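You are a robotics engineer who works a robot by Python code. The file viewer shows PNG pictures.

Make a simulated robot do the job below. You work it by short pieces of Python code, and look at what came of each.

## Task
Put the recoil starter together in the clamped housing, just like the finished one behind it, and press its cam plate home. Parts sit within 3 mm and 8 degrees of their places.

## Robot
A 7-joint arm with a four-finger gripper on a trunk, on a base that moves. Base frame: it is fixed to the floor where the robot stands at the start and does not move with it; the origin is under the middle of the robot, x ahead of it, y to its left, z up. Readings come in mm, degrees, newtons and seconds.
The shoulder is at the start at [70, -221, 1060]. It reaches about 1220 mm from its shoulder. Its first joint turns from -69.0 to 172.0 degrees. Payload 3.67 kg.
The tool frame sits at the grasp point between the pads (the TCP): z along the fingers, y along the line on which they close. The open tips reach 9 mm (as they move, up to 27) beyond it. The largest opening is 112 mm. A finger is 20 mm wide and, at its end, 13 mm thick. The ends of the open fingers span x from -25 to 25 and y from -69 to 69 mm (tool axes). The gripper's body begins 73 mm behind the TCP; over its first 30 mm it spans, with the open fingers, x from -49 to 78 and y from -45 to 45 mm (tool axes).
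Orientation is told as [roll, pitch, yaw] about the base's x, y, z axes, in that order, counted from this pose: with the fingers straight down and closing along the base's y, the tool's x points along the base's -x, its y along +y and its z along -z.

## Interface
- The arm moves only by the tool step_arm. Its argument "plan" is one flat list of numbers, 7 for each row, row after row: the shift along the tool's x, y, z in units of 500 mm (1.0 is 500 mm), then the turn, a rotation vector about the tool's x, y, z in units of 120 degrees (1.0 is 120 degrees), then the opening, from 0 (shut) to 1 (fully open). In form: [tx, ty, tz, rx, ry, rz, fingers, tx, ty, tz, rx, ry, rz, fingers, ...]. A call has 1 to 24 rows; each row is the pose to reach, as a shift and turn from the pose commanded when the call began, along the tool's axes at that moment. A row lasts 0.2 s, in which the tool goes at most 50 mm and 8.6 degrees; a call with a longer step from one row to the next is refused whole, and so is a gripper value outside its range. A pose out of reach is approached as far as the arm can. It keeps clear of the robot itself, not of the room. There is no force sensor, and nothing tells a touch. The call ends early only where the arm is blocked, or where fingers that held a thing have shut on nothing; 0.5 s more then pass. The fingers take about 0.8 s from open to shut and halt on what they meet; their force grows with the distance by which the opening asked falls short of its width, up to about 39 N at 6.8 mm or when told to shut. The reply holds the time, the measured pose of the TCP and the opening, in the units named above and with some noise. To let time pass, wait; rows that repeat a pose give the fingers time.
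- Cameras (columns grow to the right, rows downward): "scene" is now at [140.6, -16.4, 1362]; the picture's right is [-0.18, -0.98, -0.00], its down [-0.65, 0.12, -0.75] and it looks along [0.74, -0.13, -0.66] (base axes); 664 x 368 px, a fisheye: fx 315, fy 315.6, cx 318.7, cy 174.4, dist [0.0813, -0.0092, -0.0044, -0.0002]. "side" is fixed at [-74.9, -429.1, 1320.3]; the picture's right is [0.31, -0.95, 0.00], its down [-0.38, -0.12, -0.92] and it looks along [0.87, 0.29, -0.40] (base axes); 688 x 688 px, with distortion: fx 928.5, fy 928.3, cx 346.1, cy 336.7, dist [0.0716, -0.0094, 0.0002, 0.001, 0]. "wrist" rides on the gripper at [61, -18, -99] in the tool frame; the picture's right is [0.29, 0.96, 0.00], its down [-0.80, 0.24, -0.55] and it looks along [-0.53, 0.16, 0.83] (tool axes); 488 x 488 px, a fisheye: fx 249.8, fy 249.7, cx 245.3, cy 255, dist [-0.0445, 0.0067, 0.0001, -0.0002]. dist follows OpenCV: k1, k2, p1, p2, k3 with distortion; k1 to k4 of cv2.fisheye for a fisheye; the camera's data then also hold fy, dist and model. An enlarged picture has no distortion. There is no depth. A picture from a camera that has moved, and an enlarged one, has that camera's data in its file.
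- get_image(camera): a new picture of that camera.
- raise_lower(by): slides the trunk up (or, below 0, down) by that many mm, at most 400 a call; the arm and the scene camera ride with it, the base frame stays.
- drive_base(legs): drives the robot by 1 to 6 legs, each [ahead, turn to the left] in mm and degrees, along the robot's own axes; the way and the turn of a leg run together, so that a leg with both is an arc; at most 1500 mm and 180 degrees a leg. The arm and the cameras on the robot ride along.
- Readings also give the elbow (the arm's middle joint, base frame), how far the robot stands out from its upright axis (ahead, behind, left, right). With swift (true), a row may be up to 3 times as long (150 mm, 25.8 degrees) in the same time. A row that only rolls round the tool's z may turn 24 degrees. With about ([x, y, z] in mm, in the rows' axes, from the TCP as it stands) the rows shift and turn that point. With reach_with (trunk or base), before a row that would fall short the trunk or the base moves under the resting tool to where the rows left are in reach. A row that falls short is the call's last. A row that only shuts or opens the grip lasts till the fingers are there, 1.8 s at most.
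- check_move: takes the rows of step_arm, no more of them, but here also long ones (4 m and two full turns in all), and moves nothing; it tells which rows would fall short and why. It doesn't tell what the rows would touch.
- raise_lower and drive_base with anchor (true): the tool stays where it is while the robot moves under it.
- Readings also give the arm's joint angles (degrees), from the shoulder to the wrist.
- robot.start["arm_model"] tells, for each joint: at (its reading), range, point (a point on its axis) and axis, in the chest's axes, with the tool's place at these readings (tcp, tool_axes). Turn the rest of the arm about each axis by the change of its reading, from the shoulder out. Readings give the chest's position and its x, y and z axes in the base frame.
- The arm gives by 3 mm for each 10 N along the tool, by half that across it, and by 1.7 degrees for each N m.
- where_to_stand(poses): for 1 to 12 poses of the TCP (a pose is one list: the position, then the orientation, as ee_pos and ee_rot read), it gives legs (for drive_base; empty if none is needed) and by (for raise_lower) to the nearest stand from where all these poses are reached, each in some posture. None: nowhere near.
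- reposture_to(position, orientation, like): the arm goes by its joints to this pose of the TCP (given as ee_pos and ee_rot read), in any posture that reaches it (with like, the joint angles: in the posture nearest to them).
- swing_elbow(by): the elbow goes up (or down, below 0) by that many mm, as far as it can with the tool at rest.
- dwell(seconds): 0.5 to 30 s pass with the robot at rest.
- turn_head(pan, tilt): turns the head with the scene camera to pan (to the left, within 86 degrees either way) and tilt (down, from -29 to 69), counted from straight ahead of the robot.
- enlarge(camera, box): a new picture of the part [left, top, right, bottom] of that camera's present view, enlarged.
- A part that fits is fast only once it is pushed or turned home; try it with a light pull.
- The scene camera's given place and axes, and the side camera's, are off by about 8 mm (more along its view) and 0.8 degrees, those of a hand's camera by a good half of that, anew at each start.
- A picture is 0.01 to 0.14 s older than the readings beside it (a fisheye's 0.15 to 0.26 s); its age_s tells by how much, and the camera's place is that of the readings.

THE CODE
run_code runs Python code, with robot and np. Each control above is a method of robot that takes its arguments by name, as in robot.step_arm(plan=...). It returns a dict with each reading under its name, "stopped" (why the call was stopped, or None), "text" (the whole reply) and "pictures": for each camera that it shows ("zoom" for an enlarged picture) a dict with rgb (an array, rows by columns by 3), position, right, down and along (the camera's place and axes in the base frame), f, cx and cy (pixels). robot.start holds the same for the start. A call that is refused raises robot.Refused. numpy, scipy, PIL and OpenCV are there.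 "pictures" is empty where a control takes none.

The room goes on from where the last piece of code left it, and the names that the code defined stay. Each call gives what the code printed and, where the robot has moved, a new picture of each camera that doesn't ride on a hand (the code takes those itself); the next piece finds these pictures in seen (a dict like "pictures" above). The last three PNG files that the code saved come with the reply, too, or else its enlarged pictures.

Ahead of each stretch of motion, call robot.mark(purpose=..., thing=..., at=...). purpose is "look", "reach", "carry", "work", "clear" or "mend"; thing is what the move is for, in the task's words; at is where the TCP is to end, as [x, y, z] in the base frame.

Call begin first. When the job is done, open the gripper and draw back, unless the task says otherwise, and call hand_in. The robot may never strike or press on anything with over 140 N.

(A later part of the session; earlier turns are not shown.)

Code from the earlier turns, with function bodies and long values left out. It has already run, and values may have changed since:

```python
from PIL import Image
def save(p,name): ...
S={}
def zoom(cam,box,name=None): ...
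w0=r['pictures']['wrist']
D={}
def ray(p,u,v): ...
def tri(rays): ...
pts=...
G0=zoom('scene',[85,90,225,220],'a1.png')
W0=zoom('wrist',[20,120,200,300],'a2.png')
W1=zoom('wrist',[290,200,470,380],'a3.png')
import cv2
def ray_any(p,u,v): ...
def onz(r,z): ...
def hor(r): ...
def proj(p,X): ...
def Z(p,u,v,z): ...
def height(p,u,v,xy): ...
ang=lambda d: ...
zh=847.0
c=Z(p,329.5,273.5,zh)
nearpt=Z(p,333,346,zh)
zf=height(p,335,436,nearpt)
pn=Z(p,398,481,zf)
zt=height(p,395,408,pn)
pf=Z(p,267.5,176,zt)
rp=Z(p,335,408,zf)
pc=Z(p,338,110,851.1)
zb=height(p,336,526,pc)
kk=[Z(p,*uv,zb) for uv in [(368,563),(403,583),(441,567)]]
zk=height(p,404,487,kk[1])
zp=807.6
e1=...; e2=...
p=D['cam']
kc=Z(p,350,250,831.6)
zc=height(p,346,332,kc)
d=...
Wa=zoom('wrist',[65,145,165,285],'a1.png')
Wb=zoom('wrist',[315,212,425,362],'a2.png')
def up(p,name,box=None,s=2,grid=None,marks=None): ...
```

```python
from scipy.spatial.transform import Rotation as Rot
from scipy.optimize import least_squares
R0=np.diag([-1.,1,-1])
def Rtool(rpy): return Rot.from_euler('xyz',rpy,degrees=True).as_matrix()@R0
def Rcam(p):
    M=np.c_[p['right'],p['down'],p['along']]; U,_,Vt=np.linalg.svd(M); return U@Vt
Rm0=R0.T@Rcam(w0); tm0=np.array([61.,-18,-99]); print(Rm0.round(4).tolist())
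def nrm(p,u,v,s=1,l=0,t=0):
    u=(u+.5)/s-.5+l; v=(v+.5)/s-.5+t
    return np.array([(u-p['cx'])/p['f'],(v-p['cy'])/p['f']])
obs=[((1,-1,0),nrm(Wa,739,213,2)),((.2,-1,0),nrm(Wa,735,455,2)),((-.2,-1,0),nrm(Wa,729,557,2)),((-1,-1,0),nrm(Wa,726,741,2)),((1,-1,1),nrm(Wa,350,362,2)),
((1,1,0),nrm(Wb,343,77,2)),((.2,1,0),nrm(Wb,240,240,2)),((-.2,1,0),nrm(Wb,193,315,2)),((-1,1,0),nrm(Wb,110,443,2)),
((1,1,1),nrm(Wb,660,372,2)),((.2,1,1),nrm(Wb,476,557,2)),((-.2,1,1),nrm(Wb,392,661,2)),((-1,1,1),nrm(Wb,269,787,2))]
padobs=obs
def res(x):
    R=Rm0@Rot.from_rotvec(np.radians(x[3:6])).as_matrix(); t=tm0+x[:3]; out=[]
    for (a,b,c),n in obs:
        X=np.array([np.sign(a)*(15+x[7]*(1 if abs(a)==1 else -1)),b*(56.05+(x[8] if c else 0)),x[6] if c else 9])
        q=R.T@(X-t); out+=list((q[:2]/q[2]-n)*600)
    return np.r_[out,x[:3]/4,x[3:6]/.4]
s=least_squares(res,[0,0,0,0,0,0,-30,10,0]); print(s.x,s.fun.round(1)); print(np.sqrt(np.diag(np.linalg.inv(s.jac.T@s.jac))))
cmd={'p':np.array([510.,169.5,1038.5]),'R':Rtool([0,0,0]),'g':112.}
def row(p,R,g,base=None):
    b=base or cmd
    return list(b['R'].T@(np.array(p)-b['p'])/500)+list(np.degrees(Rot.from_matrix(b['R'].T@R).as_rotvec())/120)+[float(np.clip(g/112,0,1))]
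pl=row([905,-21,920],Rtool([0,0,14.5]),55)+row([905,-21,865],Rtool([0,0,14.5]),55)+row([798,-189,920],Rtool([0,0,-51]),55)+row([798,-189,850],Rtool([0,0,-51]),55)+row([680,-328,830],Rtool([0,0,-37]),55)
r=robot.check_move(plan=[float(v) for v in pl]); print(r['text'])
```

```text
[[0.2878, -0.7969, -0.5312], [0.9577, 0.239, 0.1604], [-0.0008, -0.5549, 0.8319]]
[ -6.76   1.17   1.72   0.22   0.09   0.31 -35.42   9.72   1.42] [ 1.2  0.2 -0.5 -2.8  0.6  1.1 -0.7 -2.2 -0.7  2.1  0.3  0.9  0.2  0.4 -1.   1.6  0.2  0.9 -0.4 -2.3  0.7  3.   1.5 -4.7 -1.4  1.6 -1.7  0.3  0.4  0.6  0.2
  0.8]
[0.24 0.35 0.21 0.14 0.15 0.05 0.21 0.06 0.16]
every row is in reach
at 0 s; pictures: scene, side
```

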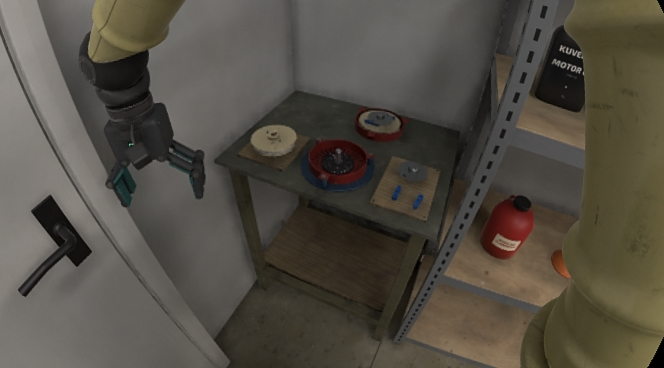

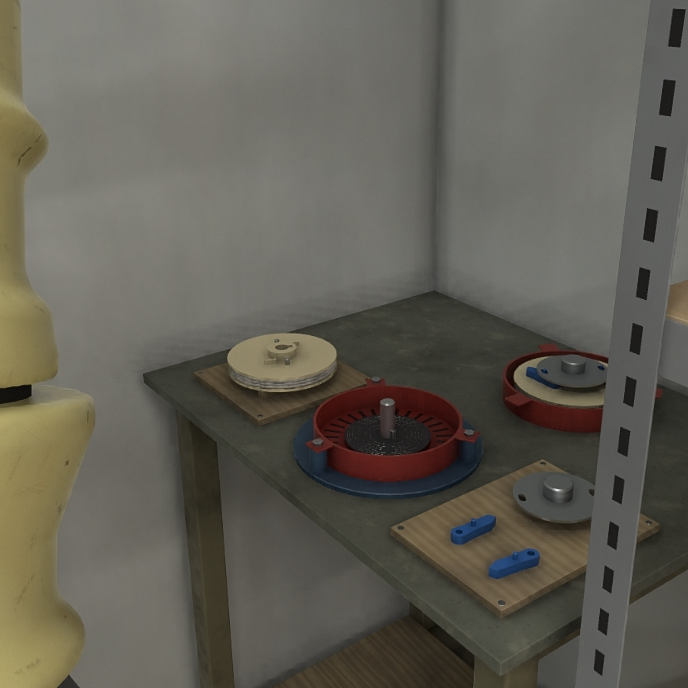

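```python
from scipy.spatial.transform import Slerp
from scipy.interpolate import PchipInterpolator
LOG=[]
def send(rows,**kw):
    global last
    assert 1<=len(rows)<=24,len(rows)
    pl=[]
    for p,R,g in rows: pl+=row(p,R,g)
    r=robot.step_arm(plan=[float(v) for v in pl],**kw)
    cmd['p'],cmd['R'],cmd['g']=np.array(rows[-1][0],float),rows[-1][1],rows[-1][2]
    last=r; LOG.append((dict(cmd),{k:v for k,v in r.items() if k!='pictures'}))
    rpy=Rot.from_matrix(cmd['R']@R0.T).as_euler('xyz',degrees=True)
    print('rows',len(rows),'stopped',r['stopped'],'t',r['time'],'\n cmd',cmd['p'],rpy,cmd['g'],'\n got',r['ee_pos'],r['ee_rot'],r['finger_gap'],'\n q',r['joint angles'],'elbow',r['elbow'],'chest',r['chest position'])
    return r
def path(wps,step=40,rstep=7.5,nmin=2):
    # wps: list of (pos, rpy or R, gap); smooth path from the commanded pose, eased at both ends
    Ps=[cmd['p']]+[np.array(w[0],float) for w in wps]
    Rs=[cmd['R']]+[w[1] if np.shape(w[1])==(3,3) else Rtool(w[1]) for w in wps]
    Gs=[cmd['g']]+[w[2] for w in wps]
    L=[0]
    for i in range(1,len(Ps)):
        a=np.degrees(Rot.from_matrix(Rs[i-1].T@Rs[i]).magnitude())
        L.append(L[-1]+max(np.linalg.norm(Ps[i]-Ps[i-1])/step,a/rstep,1e-3))
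    fp=PchipInterpolator(L,np.array(Ps));fr=Slerp(L,Rot.from_matrix(np.array(Rs)))
    n=nmin
    while True:
        w=np.minimum(1,np.minimum(np.arange(n)+.6,np.arange(n)[::-1]+.6)/2.2)
        if w.sum()>=L[-1]: break
        n+=1
    ss=np.minimum(np.cumsum(w)/w.sum()*L[-1],L[-1]); ss[-1]=L[-1]
    return [(fp(s_),fr(s_).as_matrix(),float(np.interp(s_,L,Gs))) for s_ in ss]
robot.mark(purpose='reach',thing='rope pulley',at=[905,-21,865])
r=send(path([([870,-5,950],[0,0,13],60)]))
print(r['text']); print(r['pictures'].keys())
w1=robot.get_image(camera='wrist')['pictures']['wrist']; up(w1,'a1.png')
print({k:v for k,v in w1.items() if k!='rgb'})
```

```text
rows 13 stopped None t 3.1 
 cmd [870.  -5. 950.] [ 0.  0. 13.] 60.0 
 got [871.0, -5.3, 949.6] [0.1, 0.1, 12.9] 61.2 
 q [128.9, 3.8, 32.1, 75.1, -30.1, -62.9, 20.9] elbow [494.0, -237.4, 1361.2] chest [1.1, -0.7, 1059.0]
time: 3.1
ee_pos: [871.0, -5.3, 949.6]
ee_rot: [0.1, 0.1, 12.9]
finger_gap: 61.2
joint angles: [128.9, 3.8, 32.1, 75.1, -30.1, -62.9, 20.9]
elbow: [494.0, -237.4, 1361.2]
joints allow a turn about the tool's z of: [140.0, -210.0]
trunk travel left (down, up): [-508.0, 332.0]
robot x, y, heading: [-2.6, -1.2, 0.1]
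stands out: [938.0, 280.0, 300.0, 324.0]
chest position: [1.1, -0.7, 1059.0]
chest axes: [[1.0, 0.0, -0.0002], [0.0, 1.0, 0.0002], [0.0002, -0.0002, 1.0]]
head pan, tilt: [-10.2, 41.4]
dict_keys([])
{'position': array([ 816. ,  -35.6, 1050. ]), 'right': array([-0.5 ,  0.87,  0.  ]), 'down': array([0.72, 0.41, 0.55]), 'along': array([ 0.48,  0.28, -0.83]), 'f': 249.8, 'cx': 245.3, 'cy': 255.0, 'fy': 249.7, 'dist': array([-0.04,  0.01,  0.  , -0.  ]), 'model': 'fisheye', 'age_s': 0.24}
at 3 s; pictures: scene, side, a1.png
```

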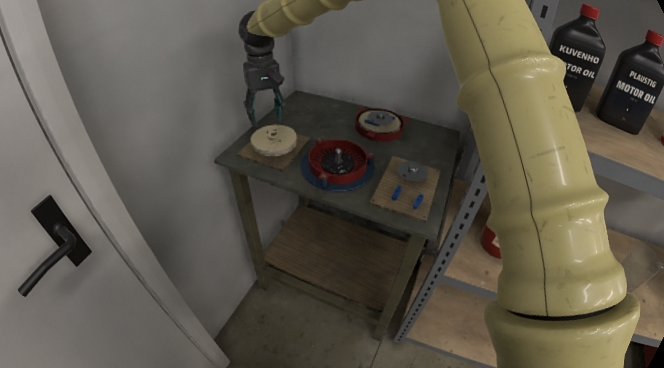

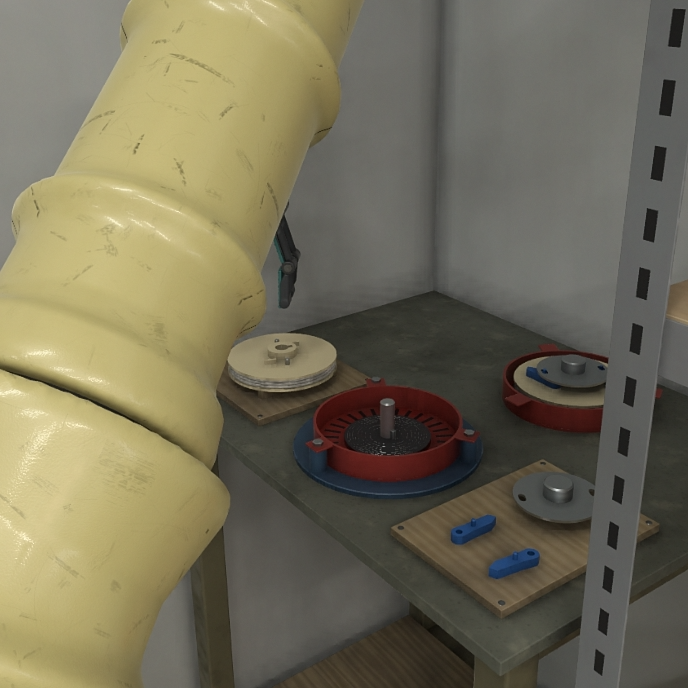

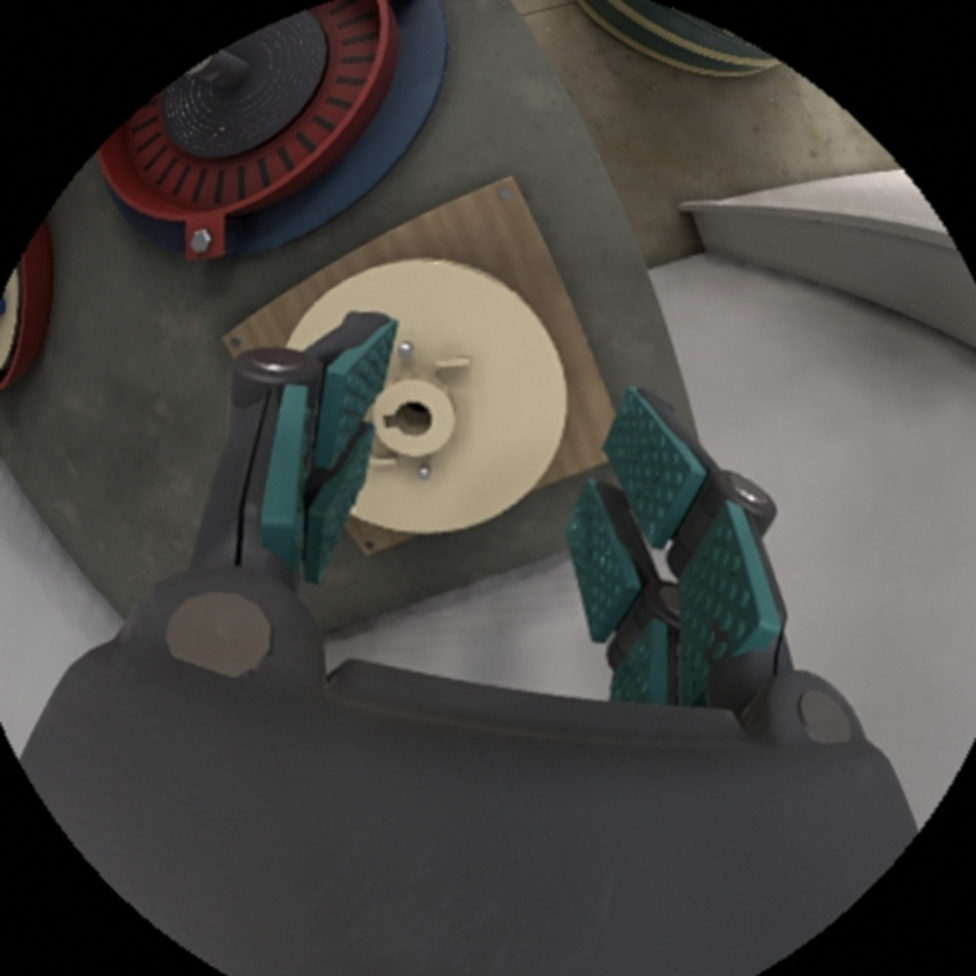

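```python
V1={}
V1['hub']=zoom('wrist',[170,160,250,250]);up(V1['hub'],'a1.png')
V1['brd']=zoom('wrist',[85,70,305,290]);up(V1['brd'],'a2.png')
V1['pads']=zoom('wrist',[140,130,370,340]);up(V1['pads'],'a3.png')
V1['hou']=zoom('wrist',[70,10,200,140])
V1['scene']=zoom('scene',[230,75,300,145]); V1['side']=zoom('side',[230,220,340,330])
V1['r']=last
print(V1['scene']['position'],V1['scene']['along'].tolist())
am=robot.start['arm_model']
Q0=np.array(am['at']);PT=np.array(am['point']);AX=np.array(am['axis']);AX/=np.linalg.norm(AX,axis=1)[:,None];CH=np.array([1.0,-0.6,1059.3])
def fk(q):
    R=np.eye(3);t=np.zeros(3);pts=[];axs=[]
    for i in range(7):
        p=R@PT[i]+t;a=R@AX[i];pts.append(p+CH);axs.append(a)
        Ri=Rot.from_rotvec(a*np.radians(q[i]-Q0[i])).as_matrix();R=Ri@R;t=Ri@(t-p)+p
    return R@np.array(am['tcp'])+t+CH,R@np.array(am['tool_axes']).T,np.array(pts),np.array(axs)
def jac(q):
    p,R,pts,axs=fk(q); return p,R,np.r_[np.cross(axs,p-pts).T/1000,axs.T]
def ik(q,pt,Rt,it=6):
    q=np.array(q,float)
    for _ in range(it):
        p,R,J=jac(q);e=np.r_[(pt-p)/1000,Rot.from_matrix(Rt@R.T).as_rotvec()]
        q+=np.degrees(np.linalg.pinv(J)@e)
    return q
def follow(q,pt,Rt,n=30):
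    p,R,_,_=fk(q);sl=Slerp([0,1],Rot.from_matrix([R,Rt]));out=[]
    for s in np.linspace(0,1,n+1)[1:]:
        q=ik(q,p+(np.array(pt)-p)*s,sl(s).as_matrix(),3);out.append(q)
    return out
q1=np.array(last['joint angles']);print(fk(q1)[0],fk(q1)[2])
q=follow(Q0,fk(q1)[0],fk(q1)[1])[-1];print('pinv',q,fk(q)[2][3])
q=q1
for pt,y in [([905,-21,865],14),([798,-189,900],-51),([680,-328,830],-37),([600,-340,830],-43)]:
    q=follow(q,pt,Rtool([0,0,y]))[-1];print(pt,q,fk(q)[2][3])
```

```text
[ 140.6  -16.6 1361.7] [0.7381, -0.1325, -0.6616]
[872.51  -6.   950.4 ] [[  70.9  -136.7  1059.4 ]
 [  70.9  -222.   1059.4 ]
 [ 192.02 -232.26 1157.18]
 [ 495.04 -236.9  1362.01]
 [ 630.94 -168.22 1320.38]
 [ 872.56   -6.48 1171.9 ]
 [ 872.5    -6.32 1116.9 ]]
pinv [128.69   4.12  32.64  75.1  -30.79 -63.11  21.3 ] [ 495.96 -239.55 1360.58]
[905, -21, 865] [121.4    3.26  30.45  70.66 -32.11 -59.48  18.16] [ 531.25 -232.94 1303.63]
[798, -189, 900] [139.     7.44  11.18  94.92 -17.84 -46.64  67.18] [ 436.79 -282.07 1425.74]
[680, -328, 830] [143.46  19.09   1.89 112.34 -30.46 -33.8   52.96] [ 393.01 -390.72 1432.85]
[600, -340, 830] [149.04  18.03  -3.76 123.04 -30.35 -27.19  57.75] [ 356.12 -385.   1464.08]
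at 3 s; pictures: a1.png, a2.png, a3.png
```

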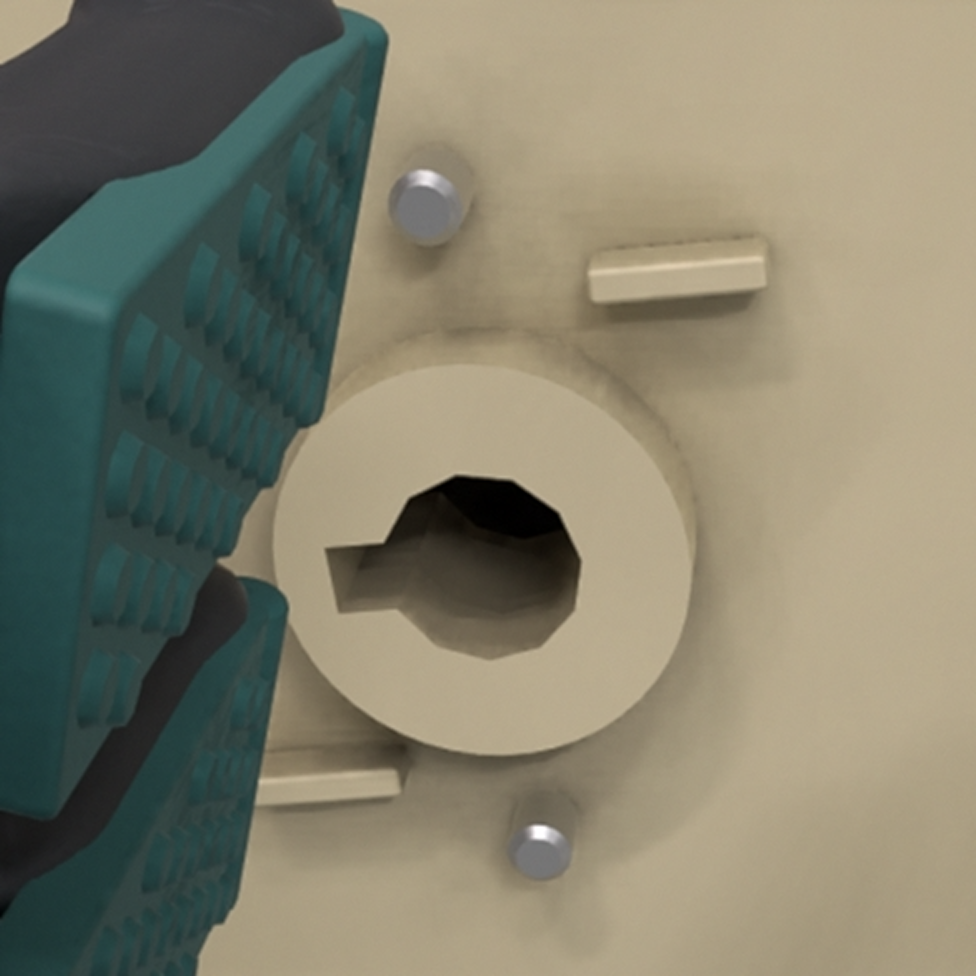

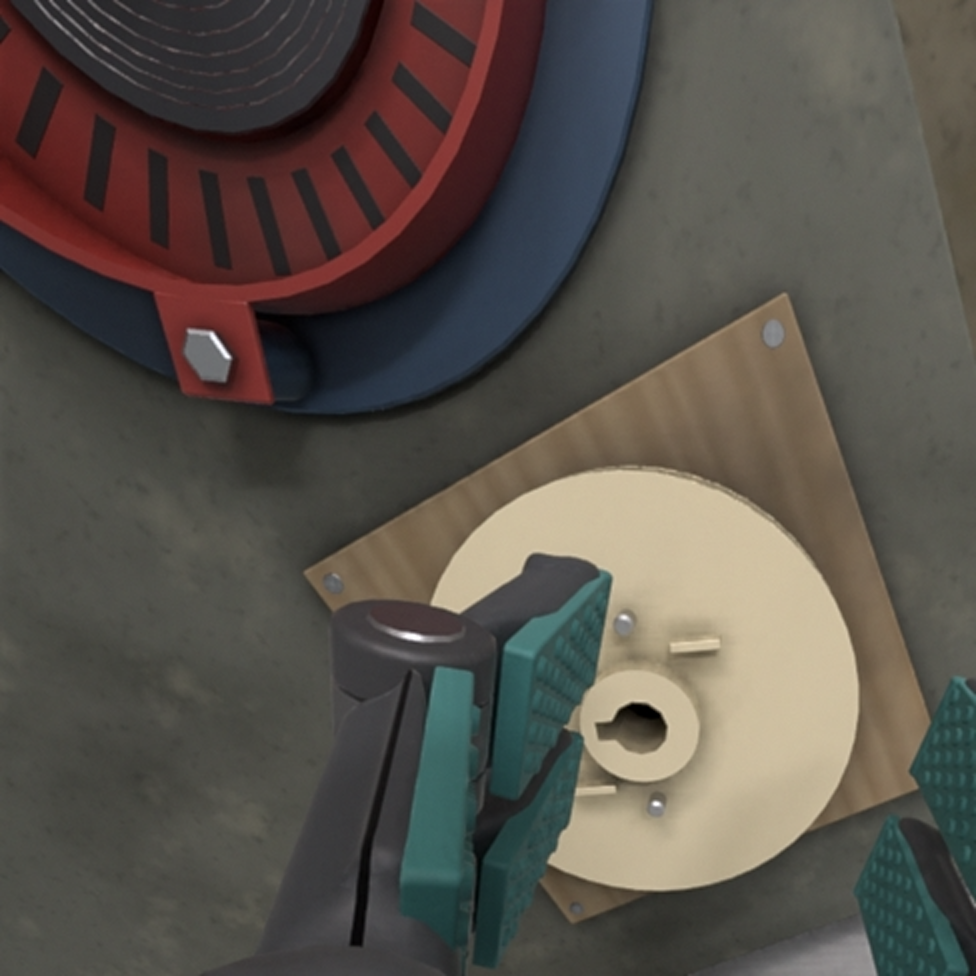

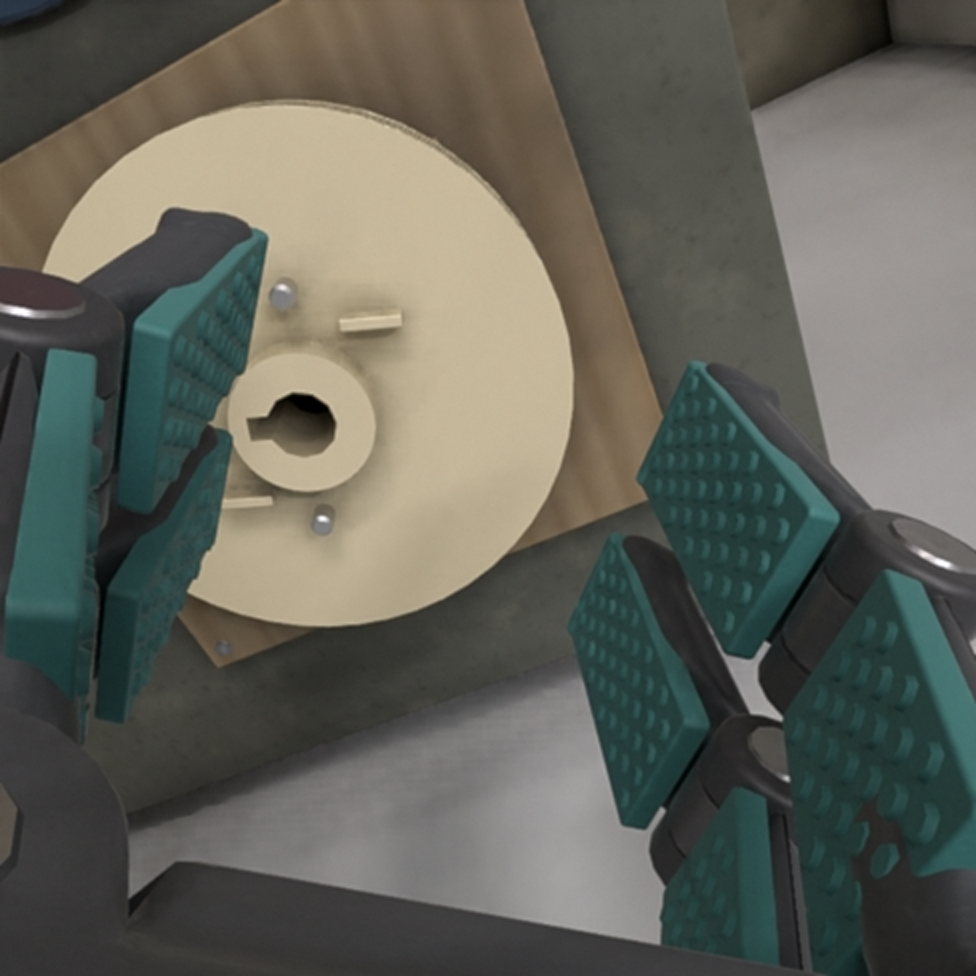

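```python
up(V1['hou'],'a1.png');up(V1['scene'],'a2.png',s=1.5);up(W0,'a3.png',box=[0,170,318,488],s=3)
for w in [w0,w1]:
    Rt=Rcam(w)@Rm0.T; print(w['position']-Rt@tm0,Rot.from_matrix(Rt@R0.T).as_euler('xyz',degrees=True))
```

```text
[ 509.5  169.6 1038. ] [0. 0. 0.]
[871.12  -4.3  950.86] [ 0.08  0.15 12.95]
at 3 s; pictures: a1.png, a2.png, a3.png
```

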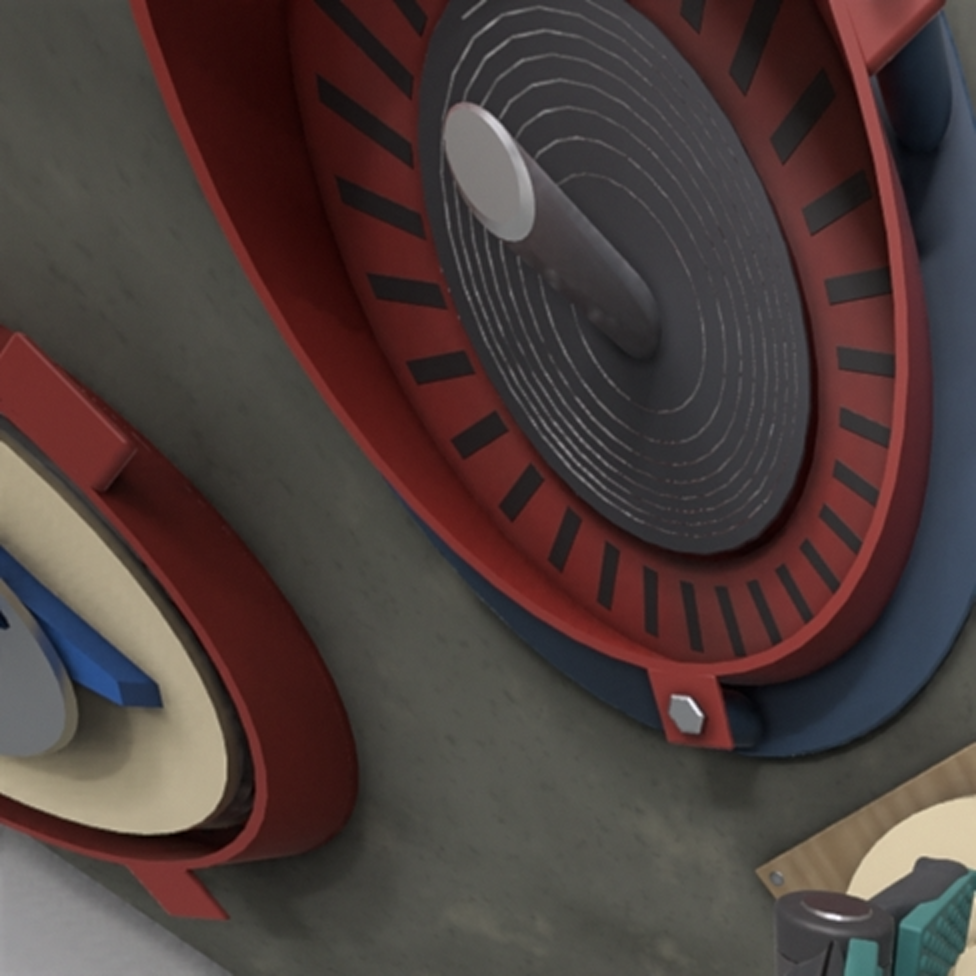

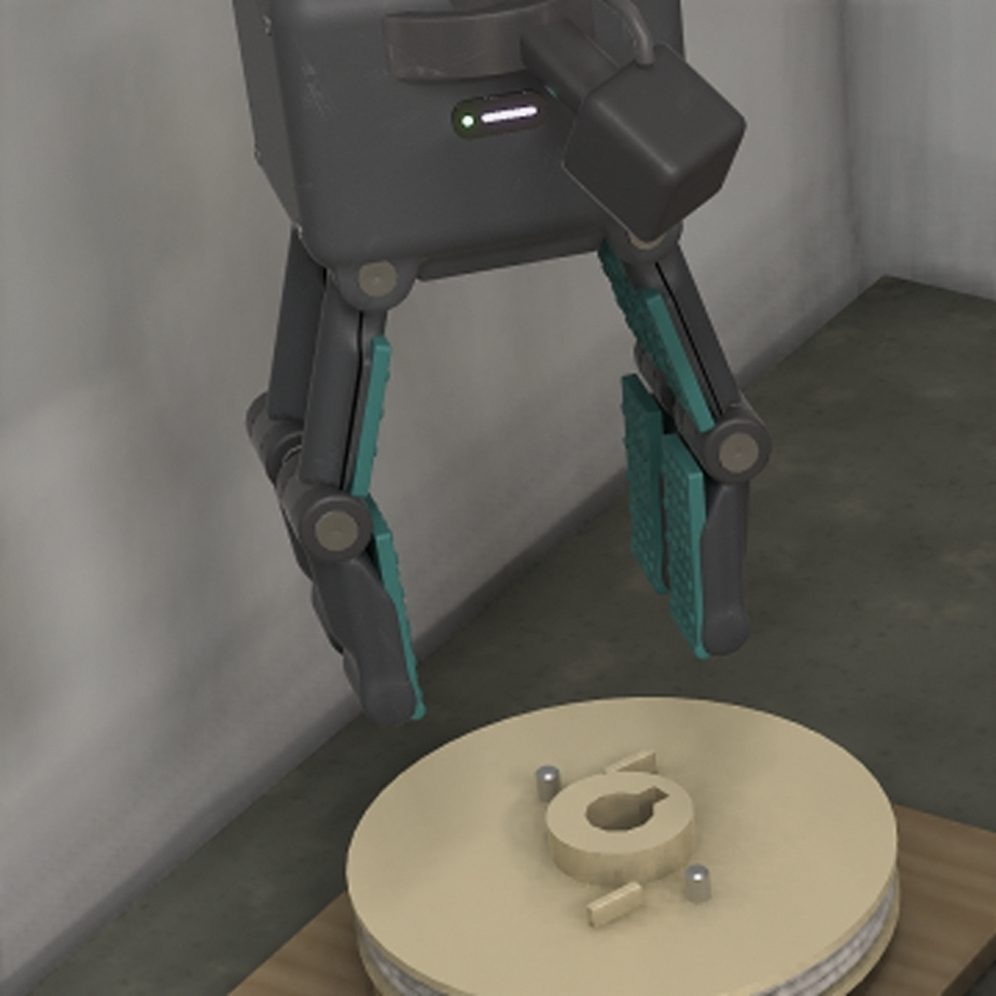

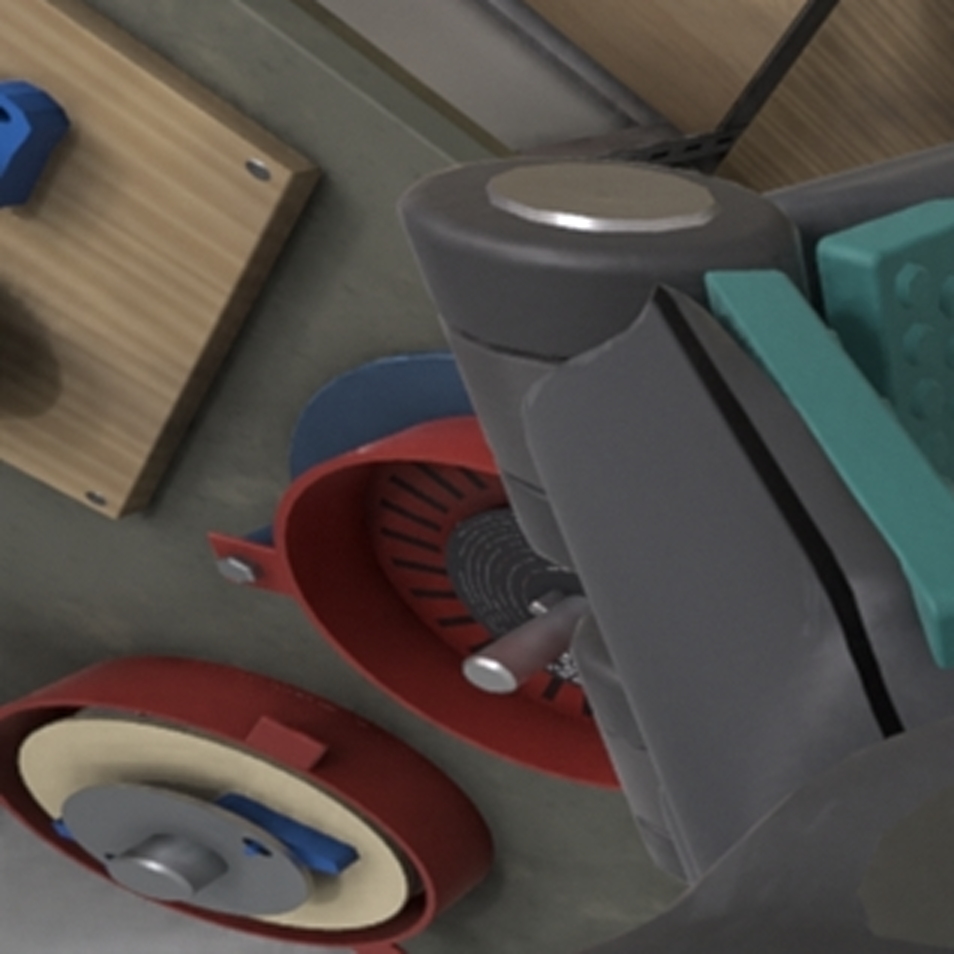

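```python
cmd['p']=cmd['p']+np.array([-.5,.1,-.5])
def camid(p):
    q=np.array(p['position'])
    if np.linalg.norm(q-[-74.9,-429.1,1320.3])<3: return 'side'
    if np.linalg.norm(q[:2]-[140.6,-16.4])<30: return 'scene'
    return 'wrist'
def tcp_of(w):
    Rt=Rcam(w)@Rm0.T; return np.array(w['position'])-Rt@tm0,Rt
STOP={0:tcp_of(w0),1:tcp_of(w1)}
OBS=[]  # name, cam, pos, R, stop, normalized xy, sigma
def ob(name,p,u,v,s=1,l=0,t=0,stop=0,sig=.8):
    OBS.append((name,camid(p),np.array(p['position'],float),Rcam(p),stop,nrm(p,u,v,s,l,t),sig/p['f']))
for k,(a,b) in pts.items():
    if k in('hub','key','slot','pin_near','pin_far','post'): continue
    sg=1.5 if 'knob' in k or 'peg' in k else 1
    ob(k,D[a[0]],*a[1:],sig=sg);ob(k,S[b[0]],*b[1:],sig=sg)
ob('pin_near',D['hub'],395,408,sig=2);ob('pin_far',D['hub'],267.5,176,sig=2);ob('hub',D['hub'],329.5,273,sig=2);ob('post',D['post'],338,110,sig=2)
ob('pin_near',S['pul'],378,310);ob('pin_far',S['pul'],279,243);ob('hub',S['pul'],328,271);ob('post',S['hou'],333,242)
ob('pscrew2',S['pul'],600,302);ob('pscrew2',S['hou'],93,149);ob('s1',S['hou'],611,641);ob('s1',D['hou'],382,679);ob('s2',D['cam'],259,141);ob('s2',S['ref'],437,603)
ob('pin_near',V1['hub'],426,207,2,stop=1);ob('pin_far',V1['hub'],540,856,2,stop=1);ob('hub',V1['hub'],483,566,2,stop=1,sig=2)
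ob('bolt2',V1['brd'],206,358,2,stop=1,sig=.5);ob('pscrew',V1['brd'],773,333,2,stop=1,sig=.4);ob('pscrew2',V1['brd'],333,583,2,stop=1,sig=.4)
ob('bolt2',V1['hou'],685,714,2,stop=1,sig=.5);ob('post',V1['hou'],485,167,2,stop=1,sig=1.5)
for k,uv in [('s1',(258,169)),('s2',(95,498)),('bolt3',(233,570)),('post',(487,675))]: ob(k,W0,*uv,3,0,170,sig=.7)
# points on the tool (names start with T)
ob('Tk0+',G0,157,462);ob('Tk0-',G0,547,419);ob('Tb+',G0,231,374);ob('Tb-',G0,400,354)
ob('Tk0+',W1,259,192,sig=1.5);ob('Tk0-',W0,201,235,sig=1.5);ob('Tb+',W1,240,336,sig=2.5);ob('Tb-',W0,343,447,sig=2.5)
ob('Tb+',V1['scene'],376,279,1.5,stop=1);ob('Tk1+',V1['scene'],338,531,1.5,stop=1);ob('Tk1-',V1['scene'],738,452,1.5,stop=1)
ob('Tk1-',V1['brd'],418,621,2,stop=1,sig=1.2);ob('Tk1+',V1['pads'],931,543,2,stop=1,sig=1.2)
PADS=[]  # (stop, x sign*outer/inner, side)
def pad(key,xi,side,p,u,v,s=2,stop=0,sig=1.2,l=0,t=0):
    n='P%s_%d_%d'%(key,xi,side); ob(n,p,u,v,s,l,t,stop=stop,sig=sig)
for xi,uv in enumerate([(739,213),(735,455),(729,557),(726,741)]): pad('0',xi,-1,Wa,*uv,sig=1.5)
for xi,uv in enumerate([(343,77),(240,240),(193,315),(110,443)]): pad('0',xi,1,Wb,*uv,sig=1.5)
for xi,uv in enumerate([(387,35),(322,418),(287,600)]): pad('1',xi,-1,V1['hub'],*uv,stop=1,sig=3)
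for xi,uv in enumerate([(692,364),(637,480),(610,536),(567,628)]): pad('1',xi,1,V1['pads'],*uv,stop=1)
pad('1',0,1,V1['scene'],424,717,1.5,stop=1,sig=1.5);pad('1',0,-1,V1['scene'],696,657,1.5,stop=1,sig=1.5)
for xi,uv in enumerate([(252,548),(268,513),(276,495),(290,462)]): pad('0',xi,1,G0,*uv,1,sig=1.5)
GAP={'0':112.1,'1':61.2}
CI={'side':0,'scene':1,'wrist':2}
CAL=np.zeros((3,6));CAL[2,:3]=Rm0.T@np.array([-6.8,1.2,1.7])
PX={}
CONS=[]
CONS.append(lambda X:[(X[a][2]-X['s1'][2])/.2 for a in['s2','s3','s4','pscrew','pscrew2']]+[(X[a][2]-X['bolt1'][2])/.2 for a in['bolt2','bolt3']])
CONS.append(lambda X:list((X['pin_near']+X['pin_far']-2*X['hub'])[:2]/.3)+[(X['pin_near'][2]-X['pin_far'][2])/.1]+list(((X['bolt1']+X['bolt2']+X['bolt3'])/3-X['post'])[:2]/.2))
CONS.append(lambda X:[v for k in['Tk0','Tk1','Tb'] for v in (X[k+'+']-X[k+'-']*[1,-1,1])/.3])
def ba(show=True,psig=(.2,.04)):
    global CAL,PX,PADP,DS
    names=sorted({o[0] for o in OBS if o[0][0]!='P'});keys=sorted(GAP);stops=sorted(STOP)
    for n in names:
        if n not in PX:
            rs=[]
            for o in OBS:
                if o[0]==n:
                    oo=o[2]+o[3]@CAL[CI[o[1]],:3];d=o[3]@Rot.from_rotvec(np.radians(CAL[CI[o[1]],3:])).apply(np.r_[o[5],1]);d/=np.linalg.norm(d)
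                    if n[0]=='T': tp,tR=STOP[o[4]];oo=tR.T@(oo-tp);d=tR.T@d
                    rs.append((oo,d))
            PX[n]=tri(rs)[0]
    x0=np.r_[CAL.ravel(),9.7,np.array([[GAP[k]/2,9 if k=='0' else 25] for k in keys]).ravel(),np.zeros(6*len(stops)),np.array([PX[n] for n in names]).ravel()]
    i1=19+2*len(keys);i2=i1+6*len(stops)
    def f(x):
        C=x[:18].reshape(3,6);hw=x[18];PP=dict(zip(keys,x[19:i1].reshape(-1,2)));ds=x[i1:i2].reshape(-1,6);X=dict(zip(names,x[i2:].reshape(-1,3)))
        CR=Rot.from_rotvec(np.radians(C[:,3:])).as_matrix();SR=Rot.from_rotvec(np.radians(ds[:,3:])).as_matrix();out=[]
        for n,c,pos,R,st,xy,sg in OBS:
            si=stops.index(st);tp,tR=STOP[st]
            if n[0]=='P':
                k,xi,sd_=n[1:].split('_');Y=np.array([[15+hw,15-hw,-15+hw,-15-hw][int(xi)],int(sd_)*PP[k][0],PP[k][1]])
            else: Y=X[n]
            if n[0] in 'TP': Y=tp+ds[si,:3]+SR[si]@tR@Y
            if c=='wrist': pos=tp+ds[si,:3]+SR[si]@(pos-tp);R=SR[si]@R
            q=CR[CI[c]].T@(R.T@(Y-pos)-C[CI[c],:3]);out.append((q[:2]/q[2]-xy)/sg)
        pri=np.r_[(C/np.array([[8,8,14,.8,.8,.8]]*2+[[5,5,8,.45,.45,.45]])).ravel(),(ds/([psig[0]]*3+[psig[1]]*3)).ravel(),(PP['0'][1]-9)/.4,[(PP[k][0]-GAP[k]/2)/.6 for k in keys]]
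        return np.r_[np.concatenate(out),pri,np.concatenate([c(X) for c in CONS])]
    s=least_squares(f,x0,loss='soft_l1',f_scale=2,x_scale='jac');x=s.x
    CAL=x[:18].reshape(3,6);PADP=dict(zip(keys,x[19:i1].reshape(-1,2)));DS=dict(zip(stops,x[i1:i2].reshape(-1,6)));PX.update(zip(names,x[i2:].reshape(-1,3)))
    sd_=np.sqrt(np.diag(np.linalg.inv(s.jac.T@s.jac)));rr=f(x)[:2*len(OBS)].reshape(-1,2)
    print('rms',rr.std());print(CAL,'\n',sd_[:18].reshape(3,6),'\nwrist mount',tm0+Rm0@CAL[2,:3],'hw',x[18],PADP,DS)
    for o,e in zip(OBS,rr):
        if np.abs(e).max()>2.5: print('  outlier',o[0],o[1],o[4],e)
    if show:
        for n,e in zip(names,sd_[i2:].reshape(-1,3)): print(n,PX[n],e)
ba()
```

```text
rms 0.6911371934213953
[[ -5.22   0.78   6.1    0.22   0.27   0.69]
 [  2.32   4.17 -10.02   0.36  -0.12  -0.28]
 [ -0.65   4.39   3.89  -0.02   0.08   0.33]] 
 [[2.24 2.   2.   0.1  0.11 0.07]
 [1.26 0.98 1.19 0.07 0.08 0.08]
 [0.18 0.35 0.58 0.11 0.07 0.07]] 
wrist mount [ 55.25 -16.95 -98.2 ] hw 9.931517488564046 {'0': array([56.58,  9.  ]), '1': array([31.01, 24.2 ])} {0: array([ 0.09,  0.08,  0.07, -0.02, -0.02,  0.08]), 1: array([-0.09, -0.08, -0.07,  0.02,  0.02, -0.02])}
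Ahole [ 635.32 -299.57  817.85] [0.85 0.86 0.88]
Apeg [ 648.88 -309.9   824.33] [1.08 0.87 0.99]
Bhole [ 622.46 -365.57  817.95] [0.9  1.   0.88]
Bpeg [ 610.61 -353.49  824.35] [1.07 1.   0.99]
Tb+ [ 27.23  28.01 -77.56] [0.37 0.2  0.6 ]
Tb- [ 27.37 -28.26 -77.62] [0.43 0.21 0.63]
Tk0+ [ 26.64  68.64 -40.2 ] [0.41 0.39 0.66]
Tk0- [ 26.76 -68.94 -40.56] [0.37 0.32 0.65]
Tk1+ [ 26.79  43.4  -24.19] [0.31 0.21 0.62]
Tk1- [ 26.8  -43.82 -24.36] [0.33 0.22 0.65]
bolt1 [ 718.52 -134.12  838.56] [0.59 0.53 0.74]
bolt2 [ 878.76 -151.27  838.57] [0.47 0.44 0.74]
bolt3 [ 784.26 -279.79  838.59] [0.75 0.68 0.75]
hub [910.57 -19.84 849.55] [0.47 0.32 0.76]
knob [ 710.72 -378.63  839.98] [1.22 0.93 0.98]
pin_far [935.62  -2.97 847.63] [0.53 0.34 0.75]
pin_near [885.46 -36.53 847.61] [0.41 0.3  0.75]
post [ 793.91 -188.3   856.62] [0.49 0.51 0.71]
pscrew [804.59 -32.95 809.19] [0.41 0.36 0.73]
pscrew2 [ 931.37 -124.72  809.3 ] [0.59 0.43 0.77]
rknob [ 966.97 -368.71  854.81] [1.92 0.78 1.16]
rpeg1 [ 952.6  -337.58  842.8 ] [1.85 0.73 1.17]
rpeg2 [ 980.04 -400.59  843.55] [2.01 0.85 1.21]
s1 [ 637.69 -244.2   809.24] [0.6  0.75 0.75]
s2 [ 792.9  -356.92  809.34] [0.83 0.8  0.77]
s3 [ 715.71 -462.74  809.23] [1.03 1.13 0.78]
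s4 [ 560.46 -350.01  809.21] [0.76 1.07 0.78]
at 3 s; pictures: none, as the robot has not moved
```

```python
def cor(p):
    c=CAL[CI[camid(p)]];R=Rcam(p);q=dict(p);q['position']=np.array(p['position'])+R@c[:3]
    R=R@Rot.from_rotvec(np.radians(c[3:])).as_matrix();q['right'],q['down'],q['along']=R.T;return q
def now(show=True):
    w=robot.get_image(camera='wrist')['pictures']['wrist'];p,R=tcp_of(w)
    if show: print(' true tcp',p,Rot.from_matrix(R@R0.T).as_euler('xyz',degrees=True),'err',p-cmd['p'],np.degrees(Rot.from_matrix(R@cmd['R'].T).as_rotvec()))
    return p,R,w
def proj_full(p,X):
    q=(np.atleast_2d(X)-p['position'])@Rcam(p);K=np.array([[p['f'],0,p['cx']],[0,p['fy'],p['cy']],[0,0,1.]])
    if p['model']=='fisheye': return cv2.fisheye.projectPoints(q[None].astype(float),np.zeros(3),np.zeros(3),K,np.array(p['dist'],float))[0][0]
    return cv2.projectPoints(q.astype(float),np.zeros(3),np.zeros(3),K,np.array(p['dist'],float))[0][:,0]
def look(cam,X,half,name=None):
    p=cor(robot.get_image(camera=cam)['pictures'][cam]);u,v=proj_full(p,np.array(X,float))[0]
    h=half*p['f']/np.linalg.norm(np.array(X)-p['position']);H,W=p['rgb'].shape[:2]
    z=zoom(cam,[max(0,round(u-h)),max(0,round(v-h)),min(W,round(u+h)),min(H,round(v+h))])
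    if name: up(z,name,s=2 if cam=='wrist' else 1.5)
    return z
robot.mark(purpose='reach',thing='rope pulley',at=[910.6,-19.8,868.5])
r=send(path([([903,-18,910],[0,0,13.8],52),([909.6,-20.2,885],[-.05,-.1,13.8],48)],step=35))
p,R,w2=now();STOP[2]=(p,R)
V2={}
V2['hub']=look('wrist',PX['hub'],45,'a1.png');V2['brd']=zoom('wrist',[60,20,420,380]);up(V2['brd'],'a2.png');V2['side']=look('side',PX['hub']+[0,0,25],60,'a3.png');V2['scene']=look('scene',PX['hub']+[0,0,45],90)
```

```text
rows 5 stopped None t 4.6 
 cmd [909.6 -20.2 885. ] [-0.05 -0.1  13.8 ] 48.0 
 got [910.6, -20.9, 886.4] [-0.1, -0.2, 13.6] 47.7 
 q [122.0, 3.3, 31.1, 69.3, -32.1, -61.2, 18.2] elbow [526.3, -232.9, 1306.6] chest [0.4, 0.4, 1060.1]
 true tcp [909.68 -19.94 885.53] [-0.07 -0.14 13.69] err [0.08 0.26 0.53] [-0.01 -0.05 -0.11]
at 5 s; pictures: scene, side, a1.png, a2.png, a3.png
```

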